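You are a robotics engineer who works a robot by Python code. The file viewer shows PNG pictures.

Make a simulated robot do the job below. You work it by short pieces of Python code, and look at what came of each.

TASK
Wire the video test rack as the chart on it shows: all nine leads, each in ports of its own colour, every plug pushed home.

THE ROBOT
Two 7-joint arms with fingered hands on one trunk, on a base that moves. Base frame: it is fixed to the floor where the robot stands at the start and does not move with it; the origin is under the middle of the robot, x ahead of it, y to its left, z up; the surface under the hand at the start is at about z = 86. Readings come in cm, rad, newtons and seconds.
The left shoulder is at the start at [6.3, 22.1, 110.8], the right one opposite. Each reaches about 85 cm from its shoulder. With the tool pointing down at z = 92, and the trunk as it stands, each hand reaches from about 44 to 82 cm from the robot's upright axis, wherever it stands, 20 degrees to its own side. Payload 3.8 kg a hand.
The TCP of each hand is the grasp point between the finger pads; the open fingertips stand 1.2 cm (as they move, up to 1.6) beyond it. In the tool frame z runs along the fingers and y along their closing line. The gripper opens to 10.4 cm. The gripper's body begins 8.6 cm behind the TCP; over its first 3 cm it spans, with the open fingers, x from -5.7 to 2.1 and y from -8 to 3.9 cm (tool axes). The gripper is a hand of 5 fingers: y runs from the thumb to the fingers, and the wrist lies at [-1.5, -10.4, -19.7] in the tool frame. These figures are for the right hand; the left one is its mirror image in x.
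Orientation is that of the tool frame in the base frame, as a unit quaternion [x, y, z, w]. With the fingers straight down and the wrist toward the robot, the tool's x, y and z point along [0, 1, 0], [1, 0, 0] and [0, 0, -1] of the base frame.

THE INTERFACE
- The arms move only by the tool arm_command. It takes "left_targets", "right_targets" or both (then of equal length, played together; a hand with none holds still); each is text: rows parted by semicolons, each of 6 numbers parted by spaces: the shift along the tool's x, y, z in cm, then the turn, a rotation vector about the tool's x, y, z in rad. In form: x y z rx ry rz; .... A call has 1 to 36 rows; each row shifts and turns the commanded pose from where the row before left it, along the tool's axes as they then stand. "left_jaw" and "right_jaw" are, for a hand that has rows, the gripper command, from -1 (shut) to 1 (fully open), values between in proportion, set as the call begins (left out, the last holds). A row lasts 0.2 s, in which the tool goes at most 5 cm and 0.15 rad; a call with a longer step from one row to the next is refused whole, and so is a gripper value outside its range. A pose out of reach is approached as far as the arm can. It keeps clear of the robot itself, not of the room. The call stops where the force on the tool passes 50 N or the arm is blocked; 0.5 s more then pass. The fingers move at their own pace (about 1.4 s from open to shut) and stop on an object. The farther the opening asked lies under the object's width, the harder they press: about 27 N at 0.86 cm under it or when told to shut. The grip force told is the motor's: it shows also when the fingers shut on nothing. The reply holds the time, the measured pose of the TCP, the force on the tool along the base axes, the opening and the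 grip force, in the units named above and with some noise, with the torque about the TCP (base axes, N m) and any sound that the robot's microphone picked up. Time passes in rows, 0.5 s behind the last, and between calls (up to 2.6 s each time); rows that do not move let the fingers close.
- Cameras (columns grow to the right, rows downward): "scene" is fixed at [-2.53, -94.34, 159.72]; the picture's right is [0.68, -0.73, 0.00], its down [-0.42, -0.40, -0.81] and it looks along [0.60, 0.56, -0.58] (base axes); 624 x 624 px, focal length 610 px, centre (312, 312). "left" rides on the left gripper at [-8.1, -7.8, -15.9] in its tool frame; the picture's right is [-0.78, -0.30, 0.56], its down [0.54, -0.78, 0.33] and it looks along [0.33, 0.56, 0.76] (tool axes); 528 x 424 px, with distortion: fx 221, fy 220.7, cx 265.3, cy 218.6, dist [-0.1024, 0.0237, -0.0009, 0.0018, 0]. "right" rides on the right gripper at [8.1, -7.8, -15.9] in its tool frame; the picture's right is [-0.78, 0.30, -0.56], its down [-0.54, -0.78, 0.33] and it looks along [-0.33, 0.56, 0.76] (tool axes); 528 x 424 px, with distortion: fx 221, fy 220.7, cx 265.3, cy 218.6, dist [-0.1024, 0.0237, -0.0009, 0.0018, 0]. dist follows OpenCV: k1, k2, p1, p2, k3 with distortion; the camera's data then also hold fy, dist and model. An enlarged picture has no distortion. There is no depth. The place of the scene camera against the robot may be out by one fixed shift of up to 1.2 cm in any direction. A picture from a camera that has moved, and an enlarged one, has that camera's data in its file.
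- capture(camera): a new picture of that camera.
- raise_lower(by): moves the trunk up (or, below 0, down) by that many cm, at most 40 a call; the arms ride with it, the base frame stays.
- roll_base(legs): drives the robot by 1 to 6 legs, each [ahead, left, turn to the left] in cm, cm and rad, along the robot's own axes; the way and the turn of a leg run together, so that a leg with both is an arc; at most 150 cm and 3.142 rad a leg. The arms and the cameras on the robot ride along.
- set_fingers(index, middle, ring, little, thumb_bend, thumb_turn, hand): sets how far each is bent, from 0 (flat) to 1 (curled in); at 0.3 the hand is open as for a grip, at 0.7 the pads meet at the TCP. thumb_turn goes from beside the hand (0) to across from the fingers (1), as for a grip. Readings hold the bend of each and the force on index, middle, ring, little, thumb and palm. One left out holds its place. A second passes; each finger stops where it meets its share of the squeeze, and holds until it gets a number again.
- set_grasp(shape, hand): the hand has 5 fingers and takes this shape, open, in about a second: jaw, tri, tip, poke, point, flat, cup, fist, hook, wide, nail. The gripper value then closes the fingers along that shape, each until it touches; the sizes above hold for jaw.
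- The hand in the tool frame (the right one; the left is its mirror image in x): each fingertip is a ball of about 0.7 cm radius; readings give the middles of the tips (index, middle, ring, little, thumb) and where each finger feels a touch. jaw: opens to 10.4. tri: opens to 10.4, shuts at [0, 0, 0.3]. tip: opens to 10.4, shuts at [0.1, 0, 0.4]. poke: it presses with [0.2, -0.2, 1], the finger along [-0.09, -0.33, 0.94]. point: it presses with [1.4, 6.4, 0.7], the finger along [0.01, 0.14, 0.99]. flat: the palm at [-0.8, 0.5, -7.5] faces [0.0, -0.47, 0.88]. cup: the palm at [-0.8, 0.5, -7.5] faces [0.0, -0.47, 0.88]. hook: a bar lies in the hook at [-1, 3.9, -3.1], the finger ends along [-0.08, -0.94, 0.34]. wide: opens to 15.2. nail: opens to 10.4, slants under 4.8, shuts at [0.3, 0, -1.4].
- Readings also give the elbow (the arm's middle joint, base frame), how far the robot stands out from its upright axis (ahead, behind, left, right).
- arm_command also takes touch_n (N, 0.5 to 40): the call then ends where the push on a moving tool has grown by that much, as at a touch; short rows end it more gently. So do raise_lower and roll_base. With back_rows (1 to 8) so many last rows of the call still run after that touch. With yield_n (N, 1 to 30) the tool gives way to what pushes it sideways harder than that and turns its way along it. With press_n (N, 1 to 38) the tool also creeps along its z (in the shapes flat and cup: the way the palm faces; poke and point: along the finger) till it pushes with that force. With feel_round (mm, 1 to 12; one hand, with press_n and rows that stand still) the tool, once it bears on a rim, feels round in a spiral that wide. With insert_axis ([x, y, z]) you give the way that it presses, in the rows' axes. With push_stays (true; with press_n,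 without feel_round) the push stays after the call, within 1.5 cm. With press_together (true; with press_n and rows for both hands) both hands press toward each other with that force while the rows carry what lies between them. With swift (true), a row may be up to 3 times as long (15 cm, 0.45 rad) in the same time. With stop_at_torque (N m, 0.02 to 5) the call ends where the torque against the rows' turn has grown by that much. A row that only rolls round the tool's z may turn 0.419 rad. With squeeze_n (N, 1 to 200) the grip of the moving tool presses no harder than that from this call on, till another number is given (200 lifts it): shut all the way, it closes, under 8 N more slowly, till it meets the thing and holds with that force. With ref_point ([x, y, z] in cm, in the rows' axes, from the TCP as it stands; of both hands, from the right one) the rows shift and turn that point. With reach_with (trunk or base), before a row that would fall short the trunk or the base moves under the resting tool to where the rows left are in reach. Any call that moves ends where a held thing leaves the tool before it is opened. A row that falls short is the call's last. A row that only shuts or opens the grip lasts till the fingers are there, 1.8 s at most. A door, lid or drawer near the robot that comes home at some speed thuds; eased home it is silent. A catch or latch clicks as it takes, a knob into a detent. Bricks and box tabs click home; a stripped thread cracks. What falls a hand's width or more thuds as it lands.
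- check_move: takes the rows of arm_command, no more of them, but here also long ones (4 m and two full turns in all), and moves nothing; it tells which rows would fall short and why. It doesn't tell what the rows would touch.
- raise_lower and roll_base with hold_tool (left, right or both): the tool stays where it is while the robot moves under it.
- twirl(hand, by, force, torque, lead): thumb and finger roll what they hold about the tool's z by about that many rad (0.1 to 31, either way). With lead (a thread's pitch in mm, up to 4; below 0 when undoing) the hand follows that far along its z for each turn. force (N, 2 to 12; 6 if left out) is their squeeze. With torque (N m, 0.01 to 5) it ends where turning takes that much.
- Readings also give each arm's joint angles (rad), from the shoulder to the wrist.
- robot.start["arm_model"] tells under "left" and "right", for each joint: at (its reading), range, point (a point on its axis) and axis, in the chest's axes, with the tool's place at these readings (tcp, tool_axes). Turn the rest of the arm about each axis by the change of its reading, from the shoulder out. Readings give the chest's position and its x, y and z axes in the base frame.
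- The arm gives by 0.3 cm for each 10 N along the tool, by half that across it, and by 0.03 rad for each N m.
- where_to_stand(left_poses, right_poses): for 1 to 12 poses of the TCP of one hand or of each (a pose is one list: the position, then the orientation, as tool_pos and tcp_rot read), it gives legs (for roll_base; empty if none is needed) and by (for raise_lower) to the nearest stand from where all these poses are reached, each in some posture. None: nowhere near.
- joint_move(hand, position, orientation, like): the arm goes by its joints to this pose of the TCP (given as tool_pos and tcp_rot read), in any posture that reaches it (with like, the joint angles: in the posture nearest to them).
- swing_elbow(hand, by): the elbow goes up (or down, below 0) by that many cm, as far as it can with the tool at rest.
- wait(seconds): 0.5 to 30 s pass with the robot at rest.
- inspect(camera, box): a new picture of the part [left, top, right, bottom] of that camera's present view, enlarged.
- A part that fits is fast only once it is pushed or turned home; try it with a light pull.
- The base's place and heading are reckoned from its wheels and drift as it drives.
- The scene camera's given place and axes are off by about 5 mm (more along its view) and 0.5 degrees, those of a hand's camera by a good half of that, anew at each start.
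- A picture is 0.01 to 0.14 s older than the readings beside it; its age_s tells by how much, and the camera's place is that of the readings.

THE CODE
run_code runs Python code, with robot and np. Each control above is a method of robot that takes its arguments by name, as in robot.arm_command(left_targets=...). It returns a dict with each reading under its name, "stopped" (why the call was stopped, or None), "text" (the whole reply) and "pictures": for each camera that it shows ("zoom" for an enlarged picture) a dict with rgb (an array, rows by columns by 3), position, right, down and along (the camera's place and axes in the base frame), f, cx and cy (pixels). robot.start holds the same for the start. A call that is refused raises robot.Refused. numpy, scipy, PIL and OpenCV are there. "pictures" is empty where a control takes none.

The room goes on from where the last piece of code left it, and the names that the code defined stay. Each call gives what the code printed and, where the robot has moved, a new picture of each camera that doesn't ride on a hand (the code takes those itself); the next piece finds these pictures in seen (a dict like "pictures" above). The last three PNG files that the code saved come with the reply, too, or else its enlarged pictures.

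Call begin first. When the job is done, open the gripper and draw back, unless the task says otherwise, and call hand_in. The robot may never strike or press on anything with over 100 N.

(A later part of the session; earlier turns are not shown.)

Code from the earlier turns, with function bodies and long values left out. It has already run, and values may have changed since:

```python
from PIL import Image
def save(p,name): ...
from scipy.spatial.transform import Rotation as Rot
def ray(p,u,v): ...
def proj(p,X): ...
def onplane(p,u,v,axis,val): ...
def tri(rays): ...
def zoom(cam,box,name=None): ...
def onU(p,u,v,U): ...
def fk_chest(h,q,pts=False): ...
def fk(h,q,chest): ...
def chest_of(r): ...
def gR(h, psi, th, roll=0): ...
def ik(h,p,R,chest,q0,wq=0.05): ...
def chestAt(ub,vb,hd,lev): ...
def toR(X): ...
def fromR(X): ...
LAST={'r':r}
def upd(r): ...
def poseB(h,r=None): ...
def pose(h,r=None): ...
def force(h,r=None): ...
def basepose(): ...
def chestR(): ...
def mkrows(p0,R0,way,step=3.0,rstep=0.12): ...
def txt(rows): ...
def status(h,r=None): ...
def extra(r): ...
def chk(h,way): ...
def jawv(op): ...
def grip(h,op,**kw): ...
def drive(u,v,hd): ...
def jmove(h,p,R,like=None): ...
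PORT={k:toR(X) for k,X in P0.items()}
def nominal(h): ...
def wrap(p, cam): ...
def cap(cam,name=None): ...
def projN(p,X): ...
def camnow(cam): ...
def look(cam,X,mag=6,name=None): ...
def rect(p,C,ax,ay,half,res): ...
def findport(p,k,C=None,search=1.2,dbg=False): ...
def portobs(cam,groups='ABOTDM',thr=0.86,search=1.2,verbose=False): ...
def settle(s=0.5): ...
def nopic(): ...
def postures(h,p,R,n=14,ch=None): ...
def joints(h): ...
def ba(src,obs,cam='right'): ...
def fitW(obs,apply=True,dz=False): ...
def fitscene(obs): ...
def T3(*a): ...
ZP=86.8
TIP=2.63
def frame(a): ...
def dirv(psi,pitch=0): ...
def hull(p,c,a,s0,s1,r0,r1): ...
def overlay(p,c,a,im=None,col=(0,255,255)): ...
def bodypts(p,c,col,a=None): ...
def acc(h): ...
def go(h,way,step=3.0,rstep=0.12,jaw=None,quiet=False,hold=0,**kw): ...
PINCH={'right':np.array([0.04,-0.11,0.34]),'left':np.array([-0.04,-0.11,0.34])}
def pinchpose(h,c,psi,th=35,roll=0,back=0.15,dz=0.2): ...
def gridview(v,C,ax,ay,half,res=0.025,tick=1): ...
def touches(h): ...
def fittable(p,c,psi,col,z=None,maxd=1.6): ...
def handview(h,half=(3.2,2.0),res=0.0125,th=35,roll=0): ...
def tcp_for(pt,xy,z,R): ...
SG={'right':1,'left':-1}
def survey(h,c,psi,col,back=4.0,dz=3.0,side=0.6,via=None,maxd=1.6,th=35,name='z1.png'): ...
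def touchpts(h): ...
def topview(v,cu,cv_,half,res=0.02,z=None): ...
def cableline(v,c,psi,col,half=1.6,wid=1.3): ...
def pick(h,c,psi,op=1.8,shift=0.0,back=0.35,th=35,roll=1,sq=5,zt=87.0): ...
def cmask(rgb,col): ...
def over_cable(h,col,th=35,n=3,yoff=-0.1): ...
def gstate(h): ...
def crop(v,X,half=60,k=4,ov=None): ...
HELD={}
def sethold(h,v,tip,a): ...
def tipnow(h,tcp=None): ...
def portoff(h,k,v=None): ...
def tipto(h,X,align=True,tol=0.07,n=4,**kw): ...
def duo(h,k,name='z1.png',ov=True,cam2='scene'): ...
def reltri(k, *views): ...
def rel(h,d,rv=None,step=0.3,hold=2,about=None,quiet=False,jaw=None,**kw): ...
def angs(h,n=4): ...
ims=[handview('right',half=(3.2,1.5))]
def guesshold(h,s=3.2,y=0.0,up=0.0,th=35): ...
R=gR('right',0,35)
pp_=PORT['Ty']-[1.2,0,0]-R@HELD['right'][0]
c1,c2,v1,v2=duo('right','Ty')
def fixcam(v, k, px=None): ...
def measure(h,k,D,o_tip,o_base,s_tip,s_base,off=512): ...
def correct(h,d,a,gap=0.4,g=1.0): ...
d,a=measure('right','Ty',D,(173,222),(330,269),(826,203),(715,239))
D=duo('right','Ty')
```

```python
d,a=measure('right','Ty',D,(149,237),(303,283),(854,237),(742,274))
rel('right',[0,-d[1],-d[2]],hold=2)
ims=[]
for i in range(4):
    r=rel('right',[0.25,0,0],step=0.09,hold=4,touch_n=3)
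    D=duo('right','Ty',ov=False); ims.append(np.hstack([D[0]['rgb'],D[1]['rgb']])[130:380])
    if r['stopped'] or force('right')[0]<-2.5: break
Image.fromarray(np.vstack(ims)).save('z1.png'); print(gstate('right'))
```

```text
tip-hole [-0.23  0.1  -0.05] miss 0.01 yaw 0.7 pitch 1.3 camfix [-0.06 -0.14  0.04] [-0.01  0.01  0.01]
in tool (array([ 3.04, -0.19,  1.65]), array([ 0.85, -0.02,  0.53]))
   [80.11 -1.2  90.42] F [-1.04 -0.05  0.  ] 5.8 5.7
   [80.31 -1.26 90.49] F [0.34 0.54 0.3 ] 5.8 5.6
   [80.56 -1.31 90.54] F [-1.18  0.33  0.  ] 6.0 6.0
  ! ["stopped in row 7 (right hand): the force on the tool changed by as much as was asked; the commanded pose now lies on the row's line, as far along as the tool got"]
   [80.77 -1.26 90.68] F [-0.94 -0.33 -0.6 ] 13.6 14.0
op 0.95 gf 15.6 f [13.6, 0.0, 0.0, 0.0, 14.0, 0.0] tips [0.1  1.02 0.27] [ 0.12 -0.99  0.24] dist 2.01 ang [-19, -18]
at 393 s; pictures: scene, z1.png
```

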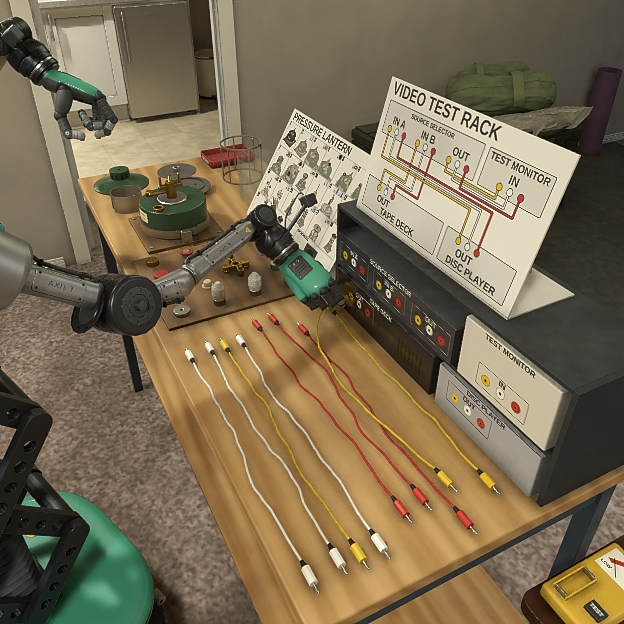

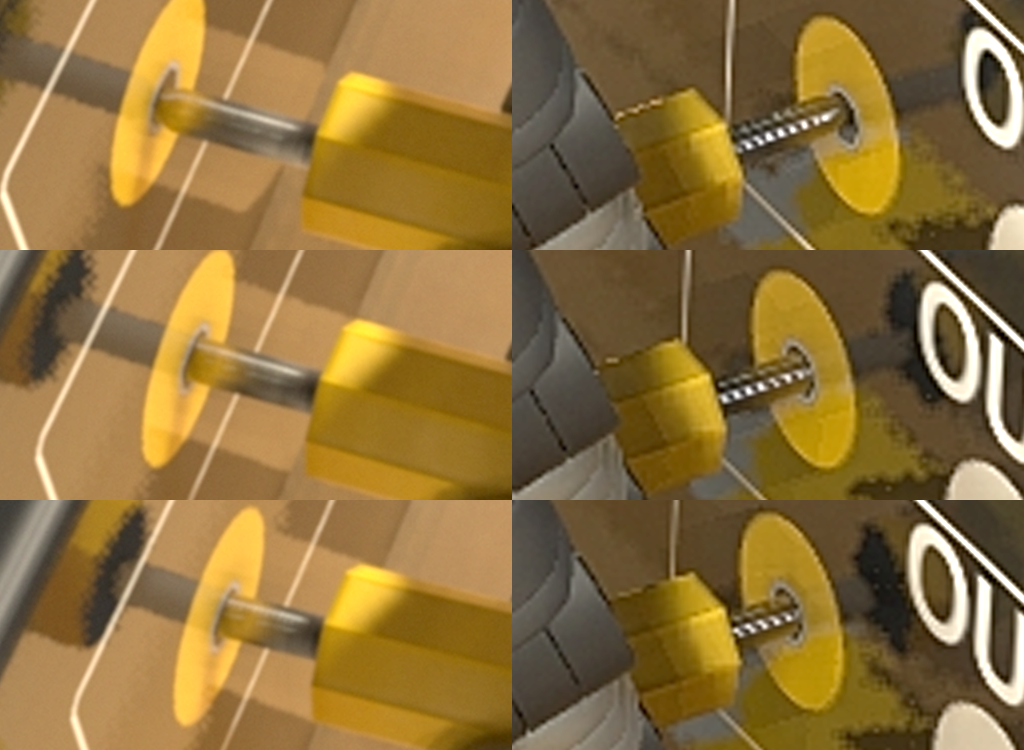

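```python
ims=[]
for i in range(6):
    r=rel('right',[0.22,0,0],step=0.08,hold=4,touch_n=10)
    D=duo('right','Ty',ov=False); ims.append(np.hstack([D[0]['rgb'],D[1]['rgb']])[130:380])
    if r['stopped'] or force('right')[0]<-9 or any('click' in e for e in extra(r)): break
Image.fromarray(np.vstack(ims[-4:])).save('z1.png'); print(gstate('right'))
```

```text
[81.08 -1.2  90.5 ] F [-1.69  0.57  0.  ] 5.2 5.5
   [81.16 -1.28 90.43] F [-2.96  1.5  -2.2 ] 11.0 11.8
   [81.19 -1.37 90.38] F [-6.73 -0.14 -2.5 ] 10.9 11.6
   [81.47 -1.28 90.17] F [-8.23  2.31 -5.6 ] 10.2 11.8
   [81.59 -1.27 90.01] F [-10.88   2.33  -5.9 ] 10.5 11.8
op 0.96 gf 15.4 f [10.5, 0.1, 0.1, 0.0, 11.8, 0.0] tips [0.23 0.61 0.2 ] [ 0.12 -0.74  0.18] dist 1.35 ang [-76, -61]
at 402 s; pictures: scene, z1.png
```

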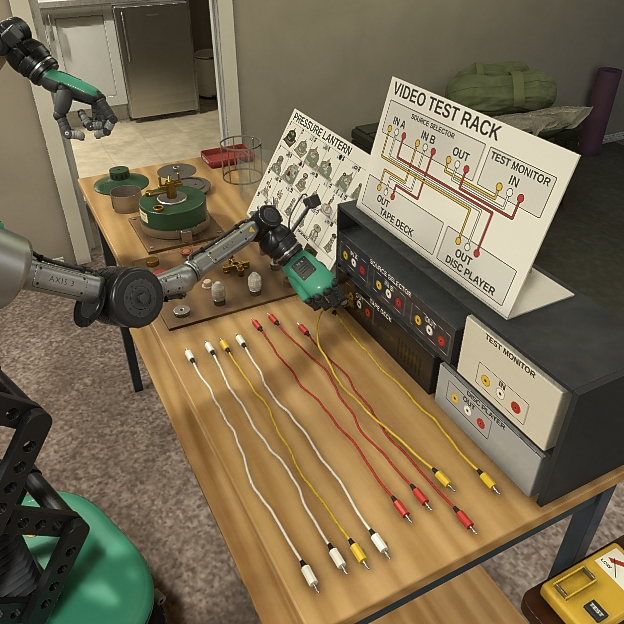

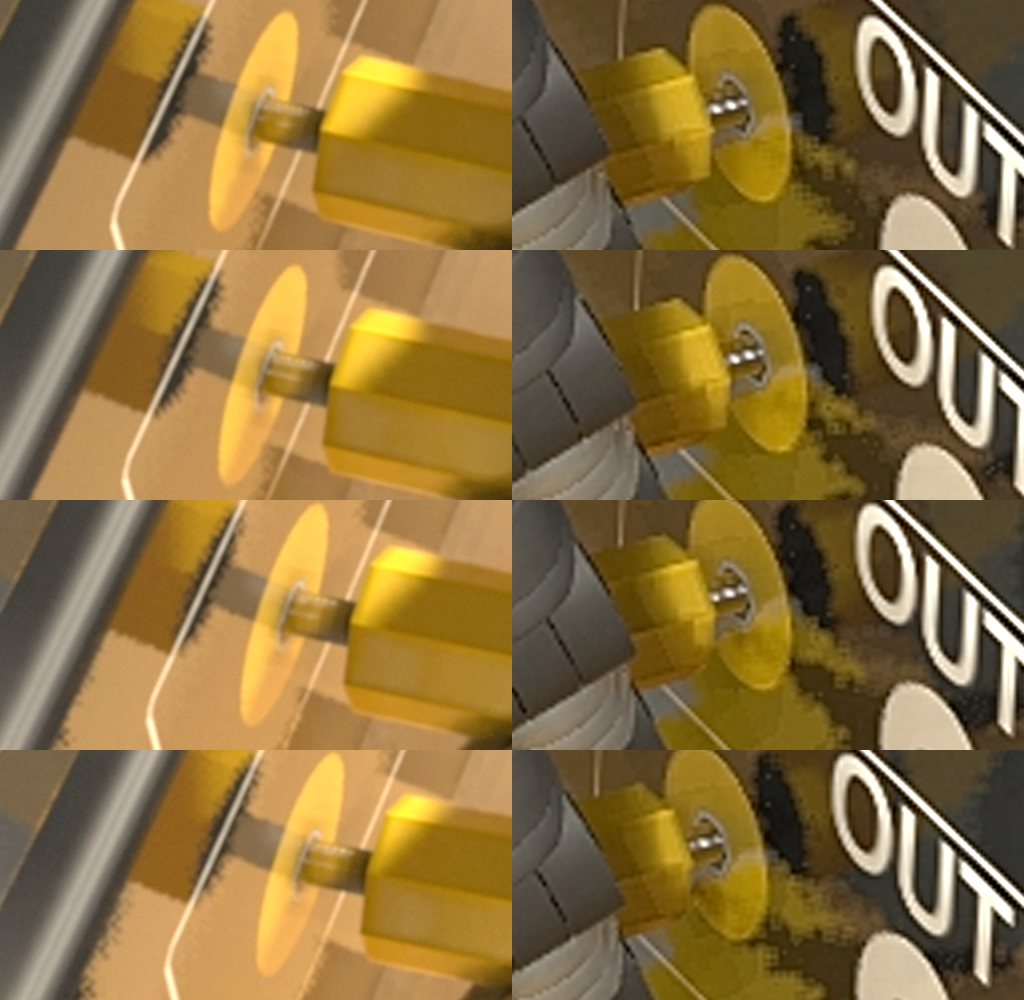

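```python
rel('right',[-0.25,0,0.1],step=0.1,hold=3)
r=grip('right',1.9); r=settle(1); print(force('right'),gstate('right'))
def portview(h,k,name='z1.png',cam2='scene',X=None,s=1.0):
    X=PORT[k]-[1.6,0,0] if X is None else X
    v1=look(h,X,5); v2=look(cam2,X,6)
    c1=crop(v1,X,170,1.5) if False else crop(v1,X,128,2); c2=crop(v2,X,85,3)
    im=np.zeros((512,1024,3),np.uint8); im[:,:512]=c1['rgb']; im[:510,512:1022]=c2['rgb']
    Image.fromarray(im).save(name); return c1,c2,v1,v2
D=portview('right','Ty')
```

```text
[81.53 -1.15 90.14] F [-5.32  2.48 -7.6 ] 10.4 12.4
[-0.13  0.06  0.1 ] op 1.95 gf 0.0 f [0.0, 0.0, 0.0, 0.1, 0.0, 0.1] tips [0.01 1.67 0.44] [ 0.03 -1.86  0.23] dist 3.54 ang []
at 406 s; pictures: scene, z1.png
```

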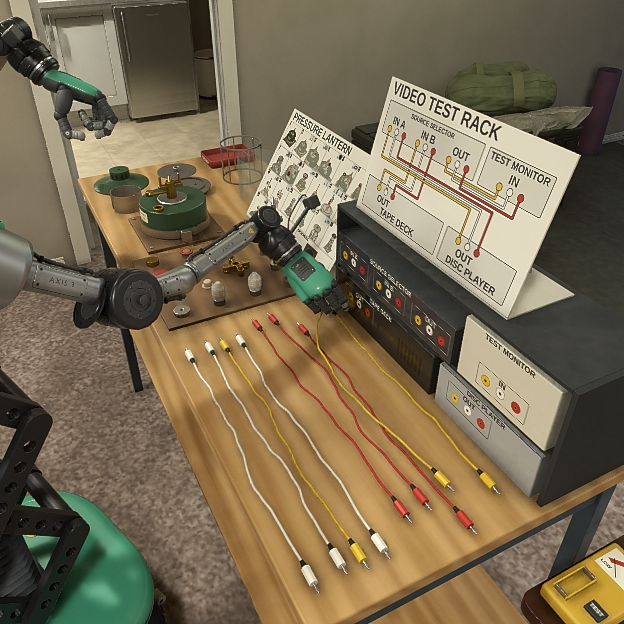

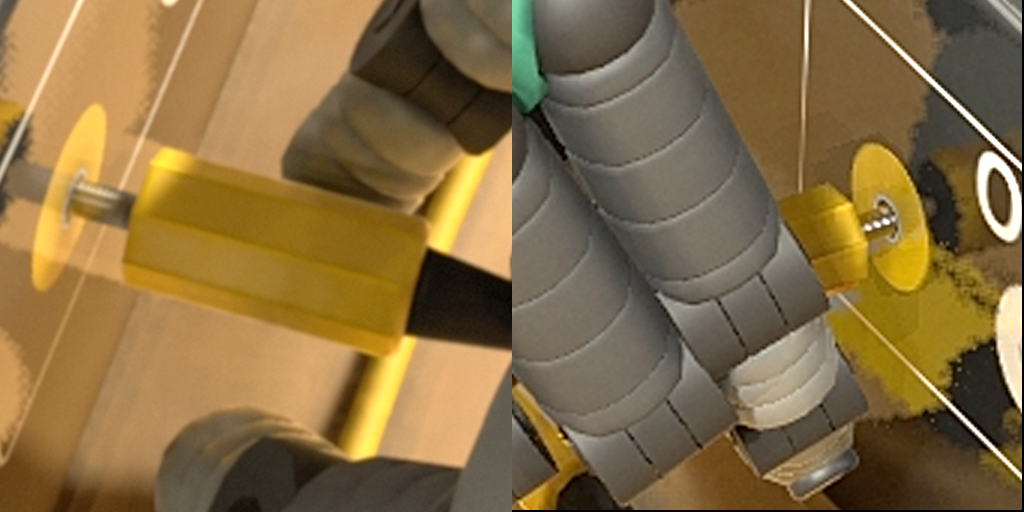

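```python
PV={h:PINCH[h]+0.24*np.array([SG[h]*.574,0,-.819])+[0,-0.04,0] for h in SG}
def best(h):
    p1,R1=acc(h); p2,R2=pose(h); return 0.65*p1+0.35*(p2+R2@DT[h]),R1
DT={'right':np.array([0.07,0.02,-0.01]),'left':np.zeros(3)}
R=gR('right',0,35); p=PORT['Ty']-[2.0,0,0]-R@PV['right']
p0,R0=best('right'); print(p0,p)
rel('right',p-p0,rv=np.degrees(Rot.from_matrix(R@R0.T).as_rotvec())); print(best('right')[0])
r=grip('right',0,squeeze_n=10); r=settle(0.6); print(force('right'),gstate('right'),angs('right',2))
ims=[]
for i in range(6):
    r=rel('right',[0.18,0,0],step=0.06,hold=4,touch_n=10); print(gstate('right'))
    D=portview('right','Ty'); ims.append(np.array(Image.open('z1.png'))[110:360])
    if r['stopped'] or force('right')[0]<-9 or any('click' in e for e in extra(r)): break
Image.fromarray(np.vstack(ims[-4:])).save('z1.png')
```

```text
[81.48 -1.19 90.02] [81.47 -1.15 90.97]
   [81.75 -1.25 91.62] F [-0.63 -0.33  0.  ] 0.0 0.0
[81.75 -1.14 91.55]
[-0.31 -0.32  2.3 ] op 0.29 gf 4.7 f [4.3, 0.1, 0.1, 0.0, 3.5, 0.0] tips [0.09 0.59 0.41] [ 0.14 -0.89  0.21] dist 1.49 ang [51, 54] contact depth [0.55 0.58] y [ 0.28 -0.46]
   [81.65 -1.31 91.62] F [-1.2  -0.21  3.9 ] 4.8 3.7
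op 0.29 gf 4.9 f [4.8, 0.0, 0.0, 0.1, 3.7, 0.0] tips [0.09 0.59 0.41] [ 0.03 -0.99  0.11] dist 1.61 ang [34, 54]
   [81.86 -1.2  91.85] F [-3.43 -1.1   4.  ] 3.9 3.8
op 0.15 gf 5.0 f [3.9, 0.1, 0.0, 0.1, 3.8, 0.0] tips [0.09 0.59 0.41] [-0.04 -0.83  0.31] dist 1.43 ang [50, 48]
   [82.11 -1.28 91.79] F [-3.24 -1.35  3.7 ] 0.0 0.1
op 0.06 gf 10.0 f [0.0, 0.0, 0.0, 0.0, 0.1, 0.1] tips [0.25 0.42 0.42] [ 0.09 -0.66  0.18] dist 1.12 ang []
   [82.21 -1.31 91.84] F [-4.26 -0.54  5.  ] 0.1 0.1
op 0.06 gf 10.1 f [0.1, 0.1, 0.0, 0.1, 0.1, 0.0] tips [0.22 0.3  0.33] [-0.02 -0.74  0.19] dist 1.08 ang []
   [82.33 -1.26 91.95] F [-6.59 -1.46  6.3 ] 0.0 0.1
op 0.06 gf 10.1 f [0.0, 0.0, 0.1, 0.1, 0.1, 0.1] tips [0.22 0.3  0.33] [ 0.04 -0.64  0.25] dist 0.96 ang []
   [82.78 -1.3  91.97] F [-3.35 -0.11  4.6 ] 0.1 7.0
op 0.08 gf 4.8 f [0.1, 0.0, 0.0, 0.0, 7.0, 0.1] tips [0.2  0.45 0.35] [-0.11 -0.74  0.17] dist 1.24 ang [31]
at 422 s; pictures: scene, z1.png
```

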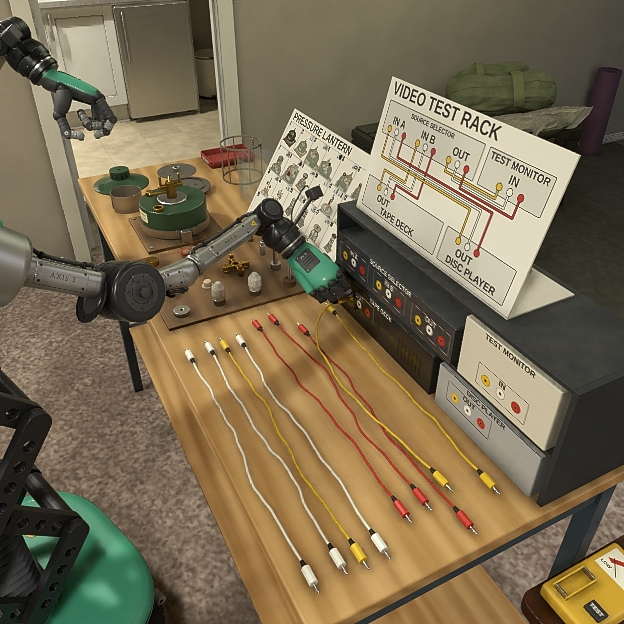

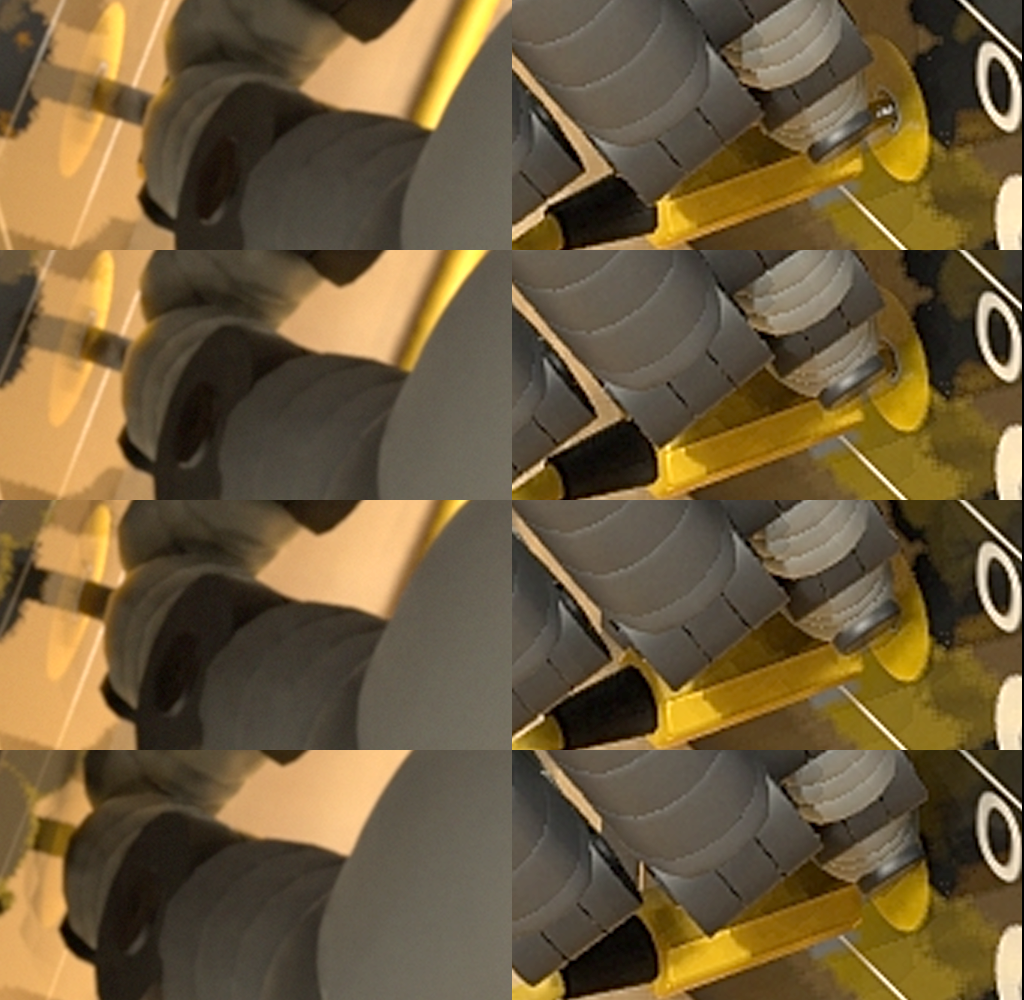

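```python
rel('right',[-0.15,0,0.6],step=0.15,hold=2)
r=grip('right',2.0); r=settle(0.6)
rel('right',[-1.2,0,0],step=0.3,hold=2); r=settle(1); joints('right')
R=gR('right',0,35); p=PORT['Ty']-[2.1,0,0]-R@PV['right']
for i in range(3):
    p0,R0=best('right'); e=p-p0; print('err',e,np.degrees(Rot.from_matrix(R@R0.T).as_rotvec()))
    if np.linalg.norm(e)<0.15: break
    rel('right',e,step=0.2,touch_n=3); settle(0.6); joints('right')
D=portview('right','Ty')
```

```text
! ['stopped in row 7 (right hand): the held thing left the tool; the commanded pose is now the measured one']
   [82.78 -1.2  92.29] F [ 0.31  0.64 -0.8 ] 0.0 0.0
   [81.44 -1.27 92.21] F [ 0.6  -0.21 -0.1 ] 0.0 0.0
   q [ 0.82  0.17 -0.3   0.98 -0.52 -1.53  2.23] elbow [ 39.35  -5.5  105.81] chest z 125.06
err [-0.2   0.2  -1.27] [0.21 0.37 0.26]
   [81.29 -1.1  90.93] F [-0.34 -0.54 -0.6 ] 0.0 0.0
   q [ 0.81  0.16 -0.31  0.95 -0.52 -1.51  2.26] elbow [ 39.51  -5.21 106.11] chest z 125.06
err [-0.05 -0.1  -0.03] [0.24 0.43 0.18]
at 431 s; pictures: scene, z1.png
```

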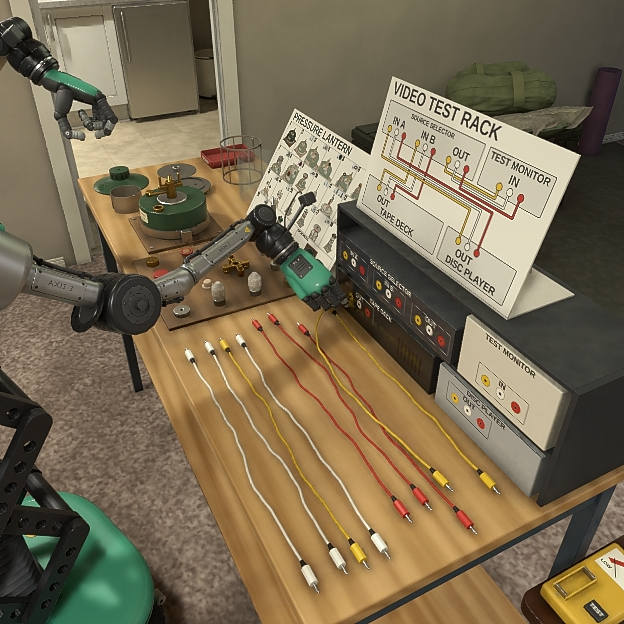

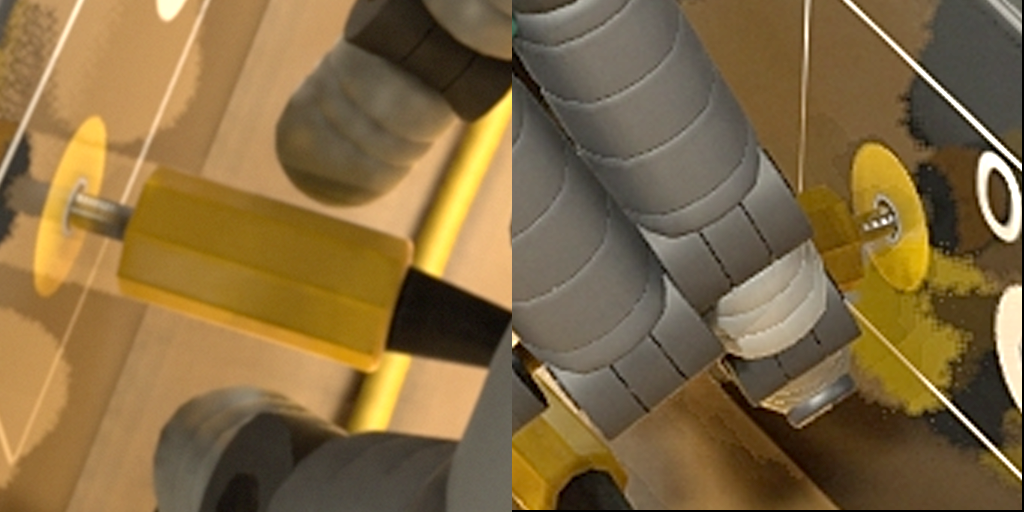

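```python
def cdepth(h,n=3):
    dn=np.array([-SG[h]*.574,0,.819]);T_=[]
    for i in range(n):
        r=settle(0.5); T=touchpts(h)
        if T[0] and T[4]: T_.append([T[0],T[4]])
    return float((np.mean(T_,0)@dn).mean()) if T_ else None
r=grip('right',0,squeeze_n=3); cd=cdepth('right'); print(force('right'),gstate('right'),cd)
if cd is not None and abs(cd-0.23)<0.1:
    r=grip('right',0,squeeze_n=12); r=settle(0.6); print(force('right'),gstate('right'))
    ims=[]
    for i in range(6):
        r=rel('right',[0.18,0,0],step=0.06,hold=4,touch_n=10); print(gstate('right'))
        D=portview('right','Ty'); ims.append(np.array(Image.open('z1.png'))[110:360]); F=force('right')
        if r['stopped'] or F[0]<-9 or np.hypot(F[1],F[2])>3.5 or any('click' in e for e in extra(r)): break
    Image.fromarray(np.vstack(ims[-4:])).save('z1.png')
else: D=portview('right','Ty')
```

```text
[-1.   -0.77  0.7 ] op 0.41 gf 2.9 f [4.6, 0.0, 0.0, 0.0, 3.4, 0.0] tips [0.09 1.13 0.49] [ 0.   -1.27  0.25] dist 2.41 ang [-10, 5] 0.29124666666666665
[ 2.3  -1.42 -0.6 ] op 0.41 gf 11.8 f [13.4, 0.0, 0.1, 0.1, 13.2, 0.0] tips [0.07 0.99 0.47] [ 0.13 -1.18  0.29] dist 2.18 ang [-21, 13]
   [81.31 -1.07 90.96] F [-2.98 -1.79  0.4 ] 14.1 12.2
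op 0.47 gf 12.3 f [14.1, 0.0, 0.0, 0.1, 12.2, 0.1] tips [0.07 0.99 0.47] [-0.04 -1.17  0.28] dist 2.17 ang [-3, -5]
   [81.42 -1.11 90.86] F [-6.98 -2.76  0.9 ] 14.5 12.1
op 0.47 gf 12.4 f [14.5, 0.1, 0.1, 0.0, 12.1, 0.0] tips [0.07 0.99 0.47] [-0.04 -1.17  0.28] dist 2.17 ang [-16, 4]
   [81.58 -1.1  90.93] F [-8.37 -0.92  0.7 ] 14.6 12.1
op 0.47 gf 12.1 f [14.6, 0.0, 0.0, 0.0, 12.1, 0.0] tips [0.07 0.99 0.47] [-0.08 -1.14  0.37] dist 2.14 ang [-15, 6]
   [81.6  -0.99 90.89] F [-11.57  -2.36   1.  ] 13.3 11.0
op 0.41 gf 11.5 f [13.3, 0.1, 0.0, 0.0, 11.0, 0.1] tips [0.12 1.1  0.5 ] [-0.15 -1.13  0.29] dist 2.26 ang [-15, -18]
at 443 s; pictures: scene, z1.png
```

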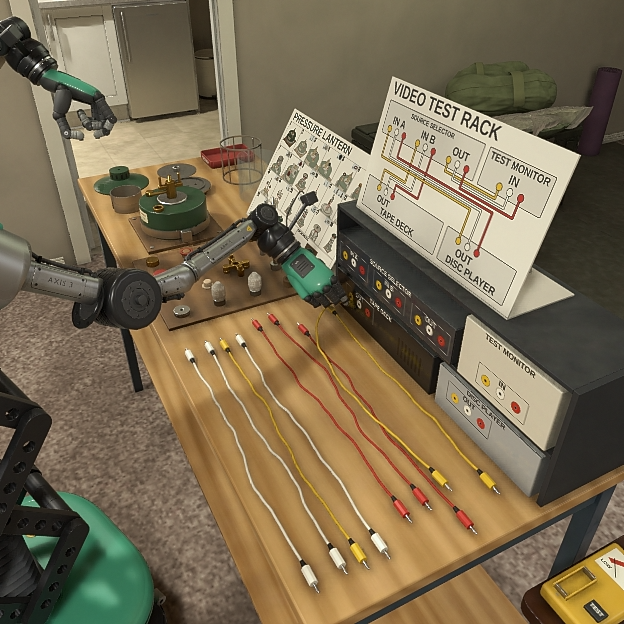

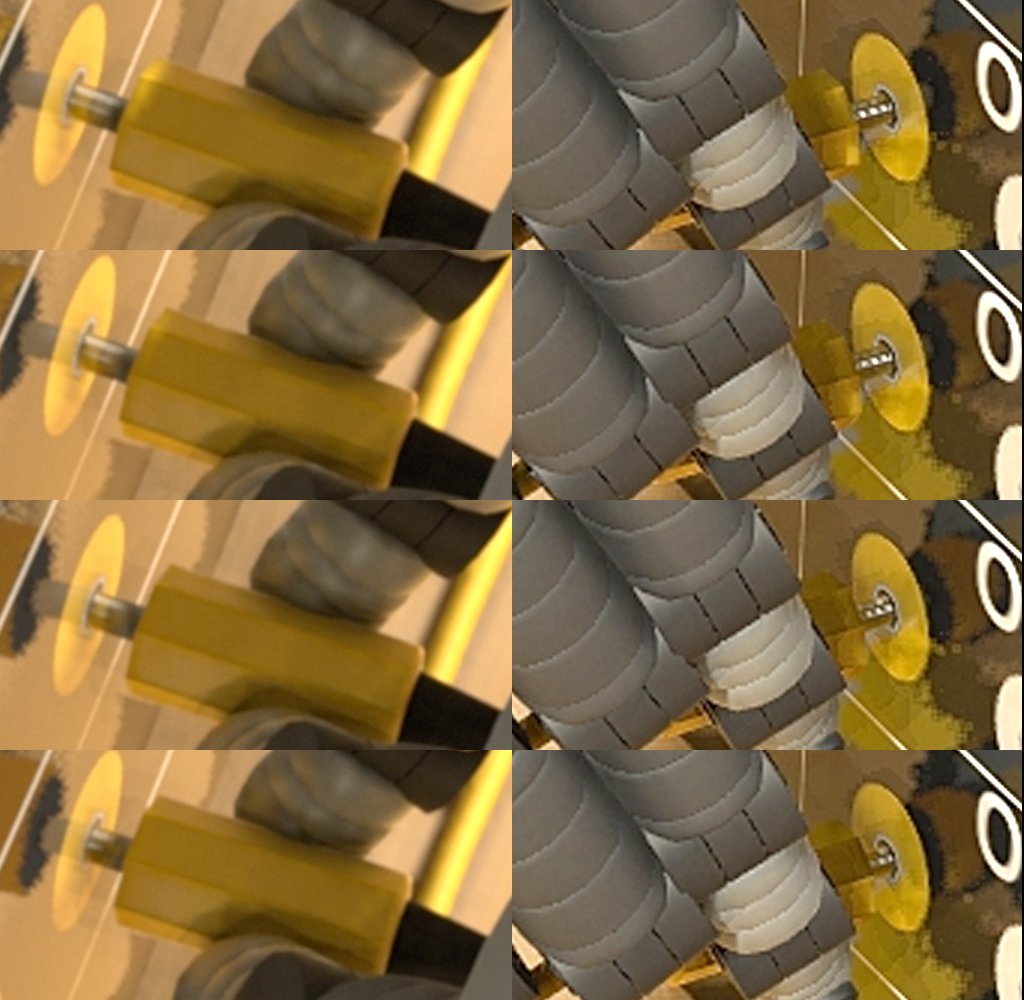

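```python
ims=[]
for i in range(6):
    F=force('right'); lat=np.clip(0.035*F,-0.1,0.1)
    r=rel('right',[0.14,lat[1],lat[2]],step=0.06,hold=5,touch_n=10); print(gstate('right'))
    D=portview('right','Ty'); ims.append(np.array(Image.open('z1.png'))[110:360]); F=force('right')
    if r['stopped'] or F[0]<-17 or np.hypot(F[1],F[2])>4.5 or any('click' in e for e in extra(r)): break
Image.fromarray(np.vstack(ims[-4:])).save('z1.png')
```

```text
! ['heard: snap']
   [81.9  -1.17 90.78] F [-8.05 -2.72 -0.8 ] 13.4 11.4
op 0.41 gf 12.0 f [13.4, 0.1, 0.1, 0.1, 11.4, 0.1] tips [0.52 0.93 0.48] [ 0.29 -1.17  0.28] dist 2.12 ang [-12, 9]
   [81.92 -1.21 90.78] F [-12.2   -2.69   1.1 ] 14.6 12.3
op 0.43 gf 12.1 f [14.6, 0.0, 0.1, 0.0, 12.3, 0.1] tips [0.62 1.02 0.47] [ 0.29 -1.17  0.28] dist 2.22 ang [14, 10]
   [81.98 -1.24 90.74] F [-14.31  -1.2    1.  ] 14.3 13.2
op 0.46 gf 11.9 f [14.3, 0.0, 0.0, 0.0, 13.2, 0.1] tips [0.63 0.83 0.43] [ 0.29 -1.17  0.28] dist 2.03 ang [9, 6]
   [81.96 -1.3  90.83] F [-15.61  -0.81   0.  ] 14.2 13.4
op 0.55 gf 12.8 f [14.2, 0.0, 0.0, 0.0, 13.4, 0.0] tips [0.63 0.83 0.43] [ 0.29 -1.17  0.28] dist 2.03 ang [9, 3]
   [82.14 -1.35 90.81] F [-13.45   0.27   0.7 ] 15.8 14.0
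op 0.47 gf 11.6 f [15.8, 0.0, 0.0, 0.0, 14.0, 0.0] tips [0.72 0.79 0.49] [-0.26 -1.35  0.27] dist 2.36 ang [14, -7]
   [82.16 -1.39 90.82] F [-17.29  -0.87   0.4 ] 16.9 14.3
op 0.47 gf 12.1 f [16.9, 0.1, 0.0, 0.0, 14.3, 0.0] tips [0.72 0.79 0.49] [-0.06 -1.25  0.29] dist 2.19 ang [24, -3]
at 454 s; pictures: scene, z1.png
```

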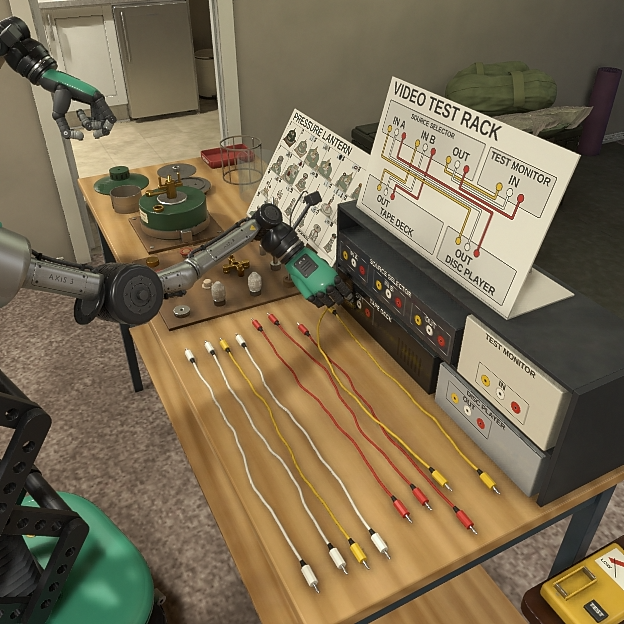

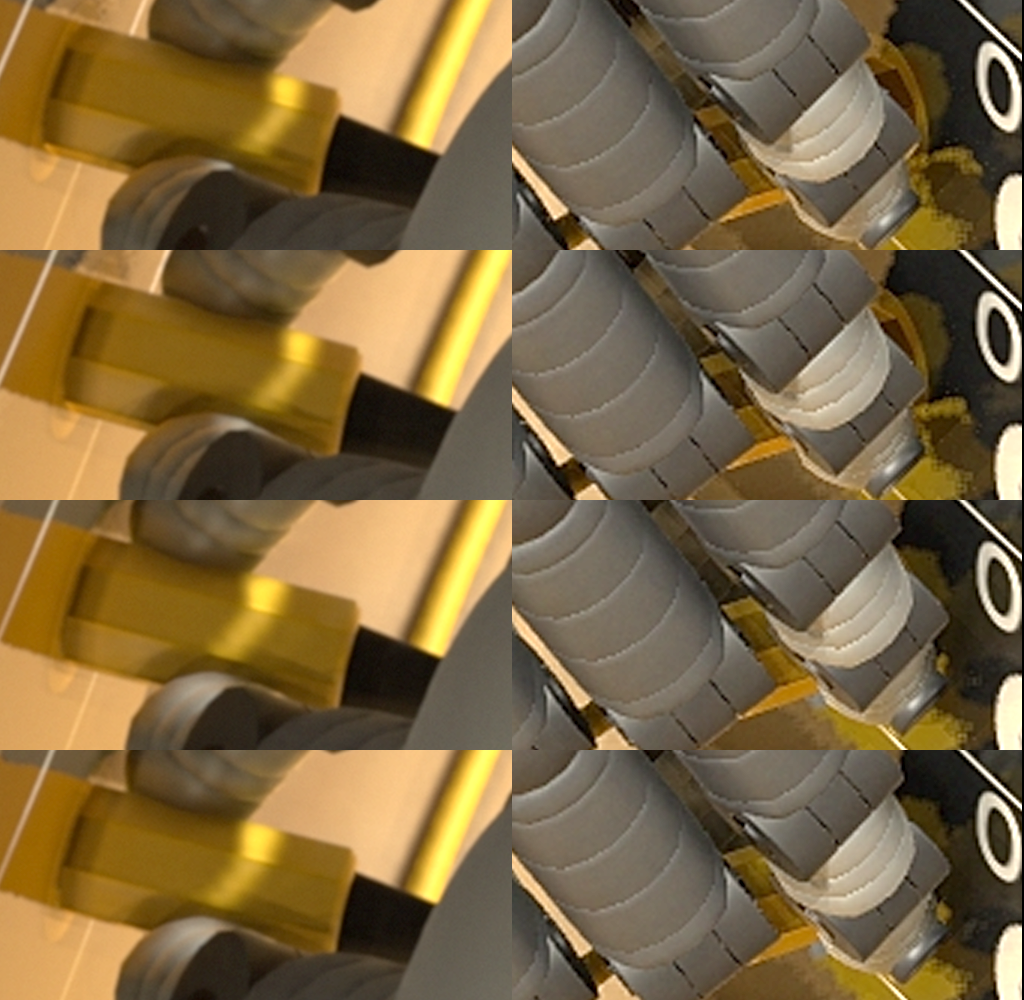

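```python
rel('right',[-0.5,0.05,0],step=0.12,hold=3)
r=grip('right',2.0,squeeze_n=3); r=settle(0.6)
rel('right',[-0.6,0,1.6],step=0.4,touch_n=3); rel('right',[-3.5,-1,1.5],step=1)
D=portview('right','Ty')
v=cap('right','r.png')
```

```text
[82.04 -1.32 90.78] F [-8.83 -1.4  -1.  ] 14.3 13.2
   [81.72 -1.42 92.52] F [-0.41 -0.04 -0.5 ] 0.1 0.0
   [78.29 -2.39 94.09] F [ 0.31  0.32 -0.2 ] 0.1 0.1
at 462 s; pictures: scene, z1.png, r.png
```

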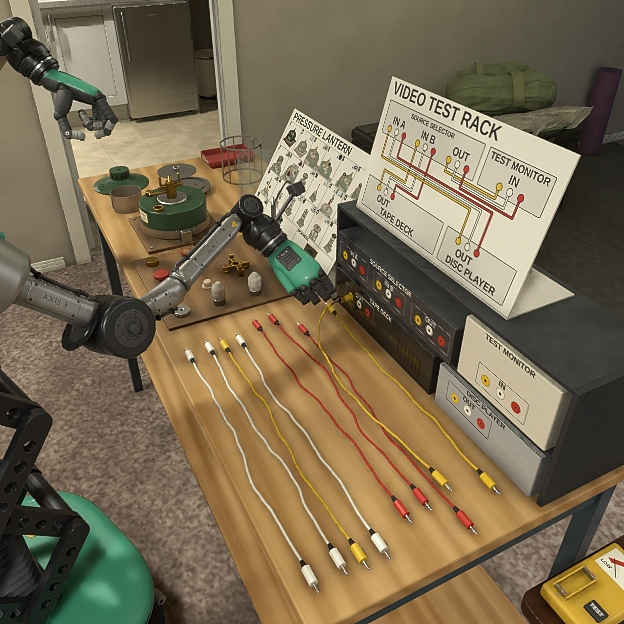

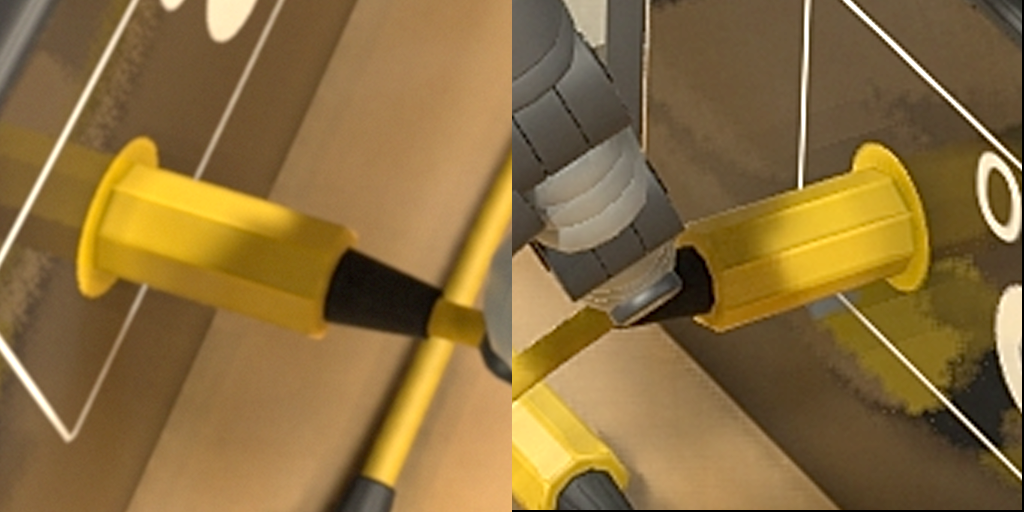

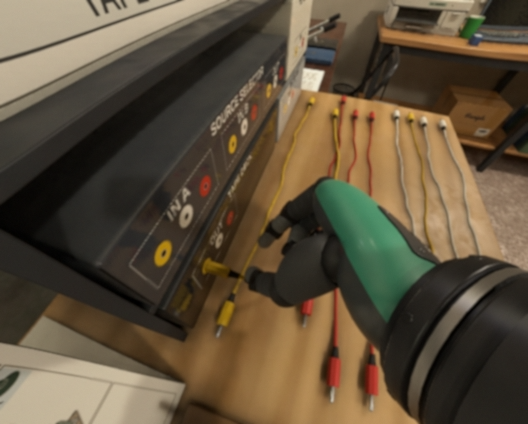

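```python
def pick(h,c,psi,op=1.8,shift=0.0,back=0.3,th=35,roll=1,sq=3,zt=87.0,lift=1.9):
    p,R=pinchpose(h,c,psi,th,roll*SG[h],back=back); p[2]=zt; p=p+shift*R[:,1]
    r=go(h,[(np.r_[p[:2],acc(h)[0][2]],R),(p+[0,0,2.0],R)],jaw=jawv(op),hold=3,quiet=True)
    if r['stopped']: raise RuntimeError('stopped')
    r=go(h,[(p+[0,0,0.8],R)],step=0.4,touch_n=2.5,hold=1,quiet=True)
    if not r['stopped']: r=go(h,[(p,R)],step=0.2,touch_n=4,hold=3,quiet=True)
    z=acc(h)[0][2]; print(' down z %.2f'%z,force(h),LAST['r'][h+'_finger forces'])
    if z>zt+0.55:
        Image.fromarray(handview(h,th=th)).save('z2.png'); raise RuntimeError('stopped high %s'%touches(h))
    r=grip(h,0,squeeze_n=sq); r=settle(0.5); im0=handview(h,th=th,half=(3.2,1.6))
    r=rel(h,[0,0,lift],step=0.5,quiet=True); print(' held',gstate(h))
    Image.fromarray(np.hstack([im0,handview(h,th=th,half=(3.2,1.6))])).save('z2.png')
r=go('right',[([74,-3,95],gR('right',40,35)),([71,-4,93.5],gR('right',85,35))],hold=3)
v=look('right',[71,1,ZP],2.5); Image.fromarray(topview(v,70,-1,(9,9),0.03)).save('z3.png')
v=look('right',[68.7,4.3,ZP],5); ca,pa=fittable(v,[68.7,4.3],90,'r')
c,psi=survey('right',[72.5,-1.6],92,'r',dz=3.5)
```

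```text
right p [71.24 -3.81 93.49] F [-0.95  0.3  -0.3 ] op 2.07 gf 0.0 stop None err [ 0.24  0.19 -0.01] 0.46
plug r [68.69  4.5  86.8 ] psi 95.7 res 0.057
plug r [72.47 -1.75 86.8 ] psi 92.9 res 0.023
at 466 s; pictures: scene, z3.png, z1.png
```

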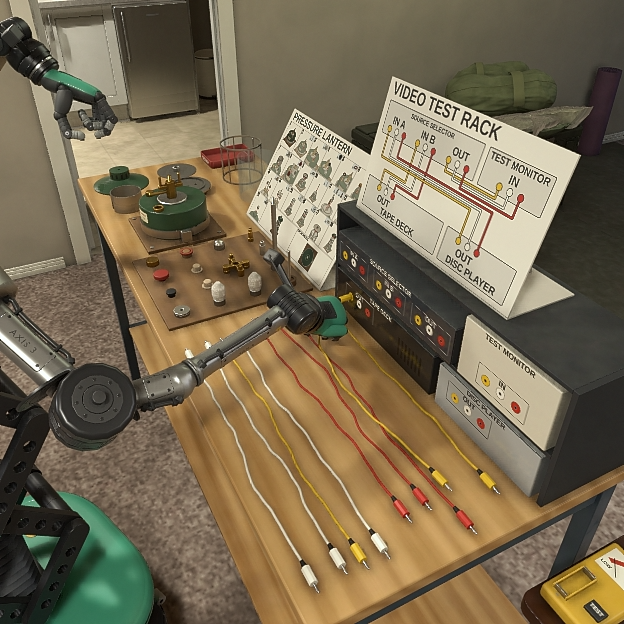

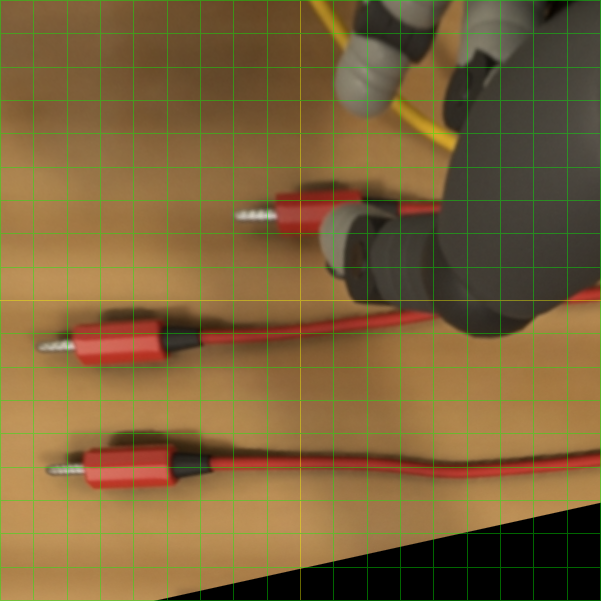

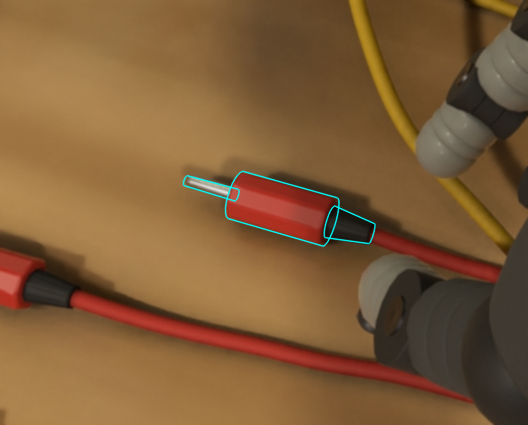

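```python
v=look('right',ca,5); ca,pa=fittable(v,ca,pa,'r')
pick('right',c,psi)
def to_anvil(h,ca,pa,dpsi=-32,via=None,z=89.05):
    R=gR(h,pa+dpsi*SG[h],35,0); p=np.array(ca,float)-R@(PINCH[h]+[0,0.03,0]); p[2]=z
    p0,R0=acc(h); r=go(h,[(np.r_[p0[:2],max(p0[2],z+0.3)],R0)]+(via or [])+[(p+[0,0,0.3],R)],step=0.6,rstep=0.04,hold=3,quiet=True)
    if r['stopped']: raise RuntimeError('stopped')
    p0,_=best(h); rel(h,p-p0,quiet=True); print(' over anvil',best(h)[0]-p,gstate(h))
    v=look(h,ca+[0,0,1],6); return overlay(v,ca,dirv(pa))
def lower_on(h,Fs=2.3,n=9):
    rel(h,[0,0,-0.4],step=0.2,quiet=True)
    for i in range(n):
        r=rel(h,[0,0,-0.1],step=0.1,hold=5,quiet=True); F=force(h)
        if F[2]>Fs or r['stopped']: break
    print(' on anvil i',i,'z %.2f'%best(h)[0][2],F,gstate(h)); return F[2]
im=to_anvil('right',ca,pa); Image.fromarray(im).save('z1.png')
```

```text
plug r [69.28  4.69 86.8 ] psi 92.4 res 0.093
 down z 87.10 [0.4  0.67 2.7 ] [1.7, 0.1, 0.0, 0.1, 0.6, 0.1]
 held op 0.01 gf 2.9 f [5.2, 0.0, 0.0, 0.0, 4.9, 0.0] tips [0.14 1.02 0.5 ] [-0.07 -1.06  0.3 ] dist 2.10 ang [24, 33]
 over anvil [ 0.05  0.02 -0.03] op 0.01 gf 3.0 f [4.3, 0.2, 0.0, 0.1, 5.0, 0.0] tips [0.14 1.02 0.5 ] [-0.06 -1.13  0.39] dist 2.16 ang [28, 27]
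at 479 s; pictures: scene, z2.png, z1.png
```

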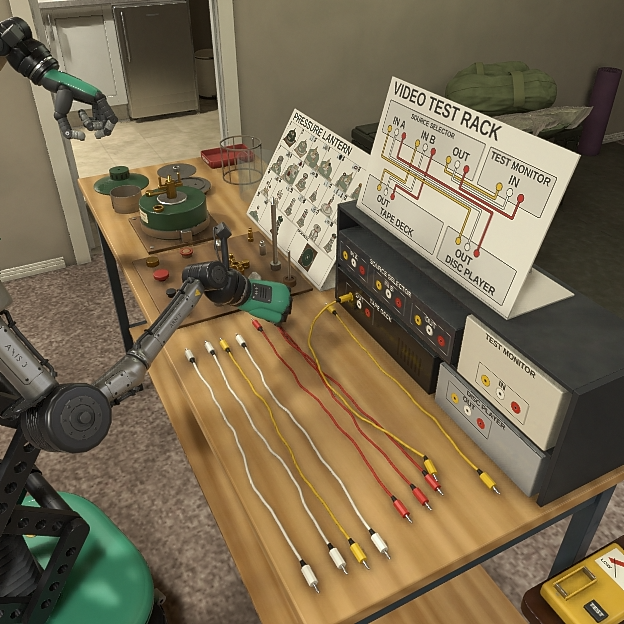

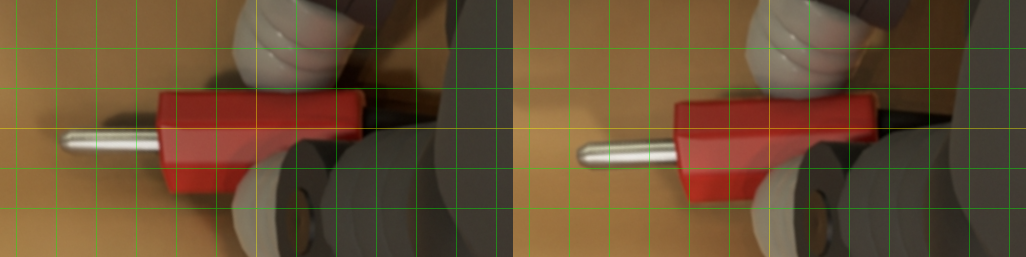

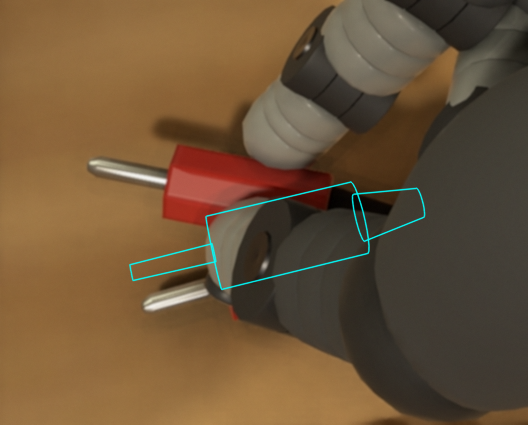

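```python
v=look('right',ca+[0,0,1],6); t=onplane(v,143,306,2,ZP); print(t, t-TIP*dirv(95.7))
ca2=t-TIP*dirv(95.7); p,R=v['tcp']; cur=p+R@(PINCH['right']+[0,-0.03,0]); d=ca2-cur; d[2]=0; print(d)
rel('right',d); v=look('right',ca2+[0,0,1],6); Image.fromarray(overlay(v,ca2,dirv(95.7))).save('z1.png')
F=lower_on('right'); ims=[handview('right',half=(3.2,1.6))]
rel('right',[0,0,-0.2],step=0.1,hold=4); print(gstate('right')); ims.append(handview('right',half=(3.2,1.6)))
r=grip('right',1.05,squeeze_n=3); r=settle(0.8); print(force('right'),gstate('right')); ims.append(handview('right',half=(3.2,1.6)))
ims.append(ims[0]*0)
Image.fromarray(np.vstack([np.hstack(ims[i:i+2]) for i in (0,2)])).save('z2.png')
```

```text
[68.56  7.21 86.8 ] [68.82  4.59 86.8 ]
[-0.46 -0.25  0.  ]
   [68.68  4.19 89.  ] F [-0.22  0.03 -0.2 ] 4.2 4.5
 on anvil i 0 z 88.73 [0.21 0.6  2.5 ] op 0.01 gf 3.5 f [5.3, 0.0, 0.0, 0.0, 5.6, 0.0] tips [0.13 0.92 0.43] [-0.06 -1.13  0.39] dist 2.06 ang [33, 24]
   [68.67  4.1  88.58] F [0.34 0.23 5.5 ] 6.5 6.8
op 0.01 gf 2.9 f [6.5, 0.0, 0.0, 0.0, 6.8, 0.0] tips [0.19 0.91 0.46] [ 0.08 -1.08  0.38] dist 1.99 ang [44, 19]
[-0.06 -0.44 -0.4 ] op 0.94 gf 0.0 f [0.1, 0.1, 0.0, 0.1, 0.1, 0.0] tips [0.06 1.31 0.43] [ 0.   -1.42  0.29] dist 2.73 ang []
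at 487 s; pictures: scene, z1.png, z2.png
```

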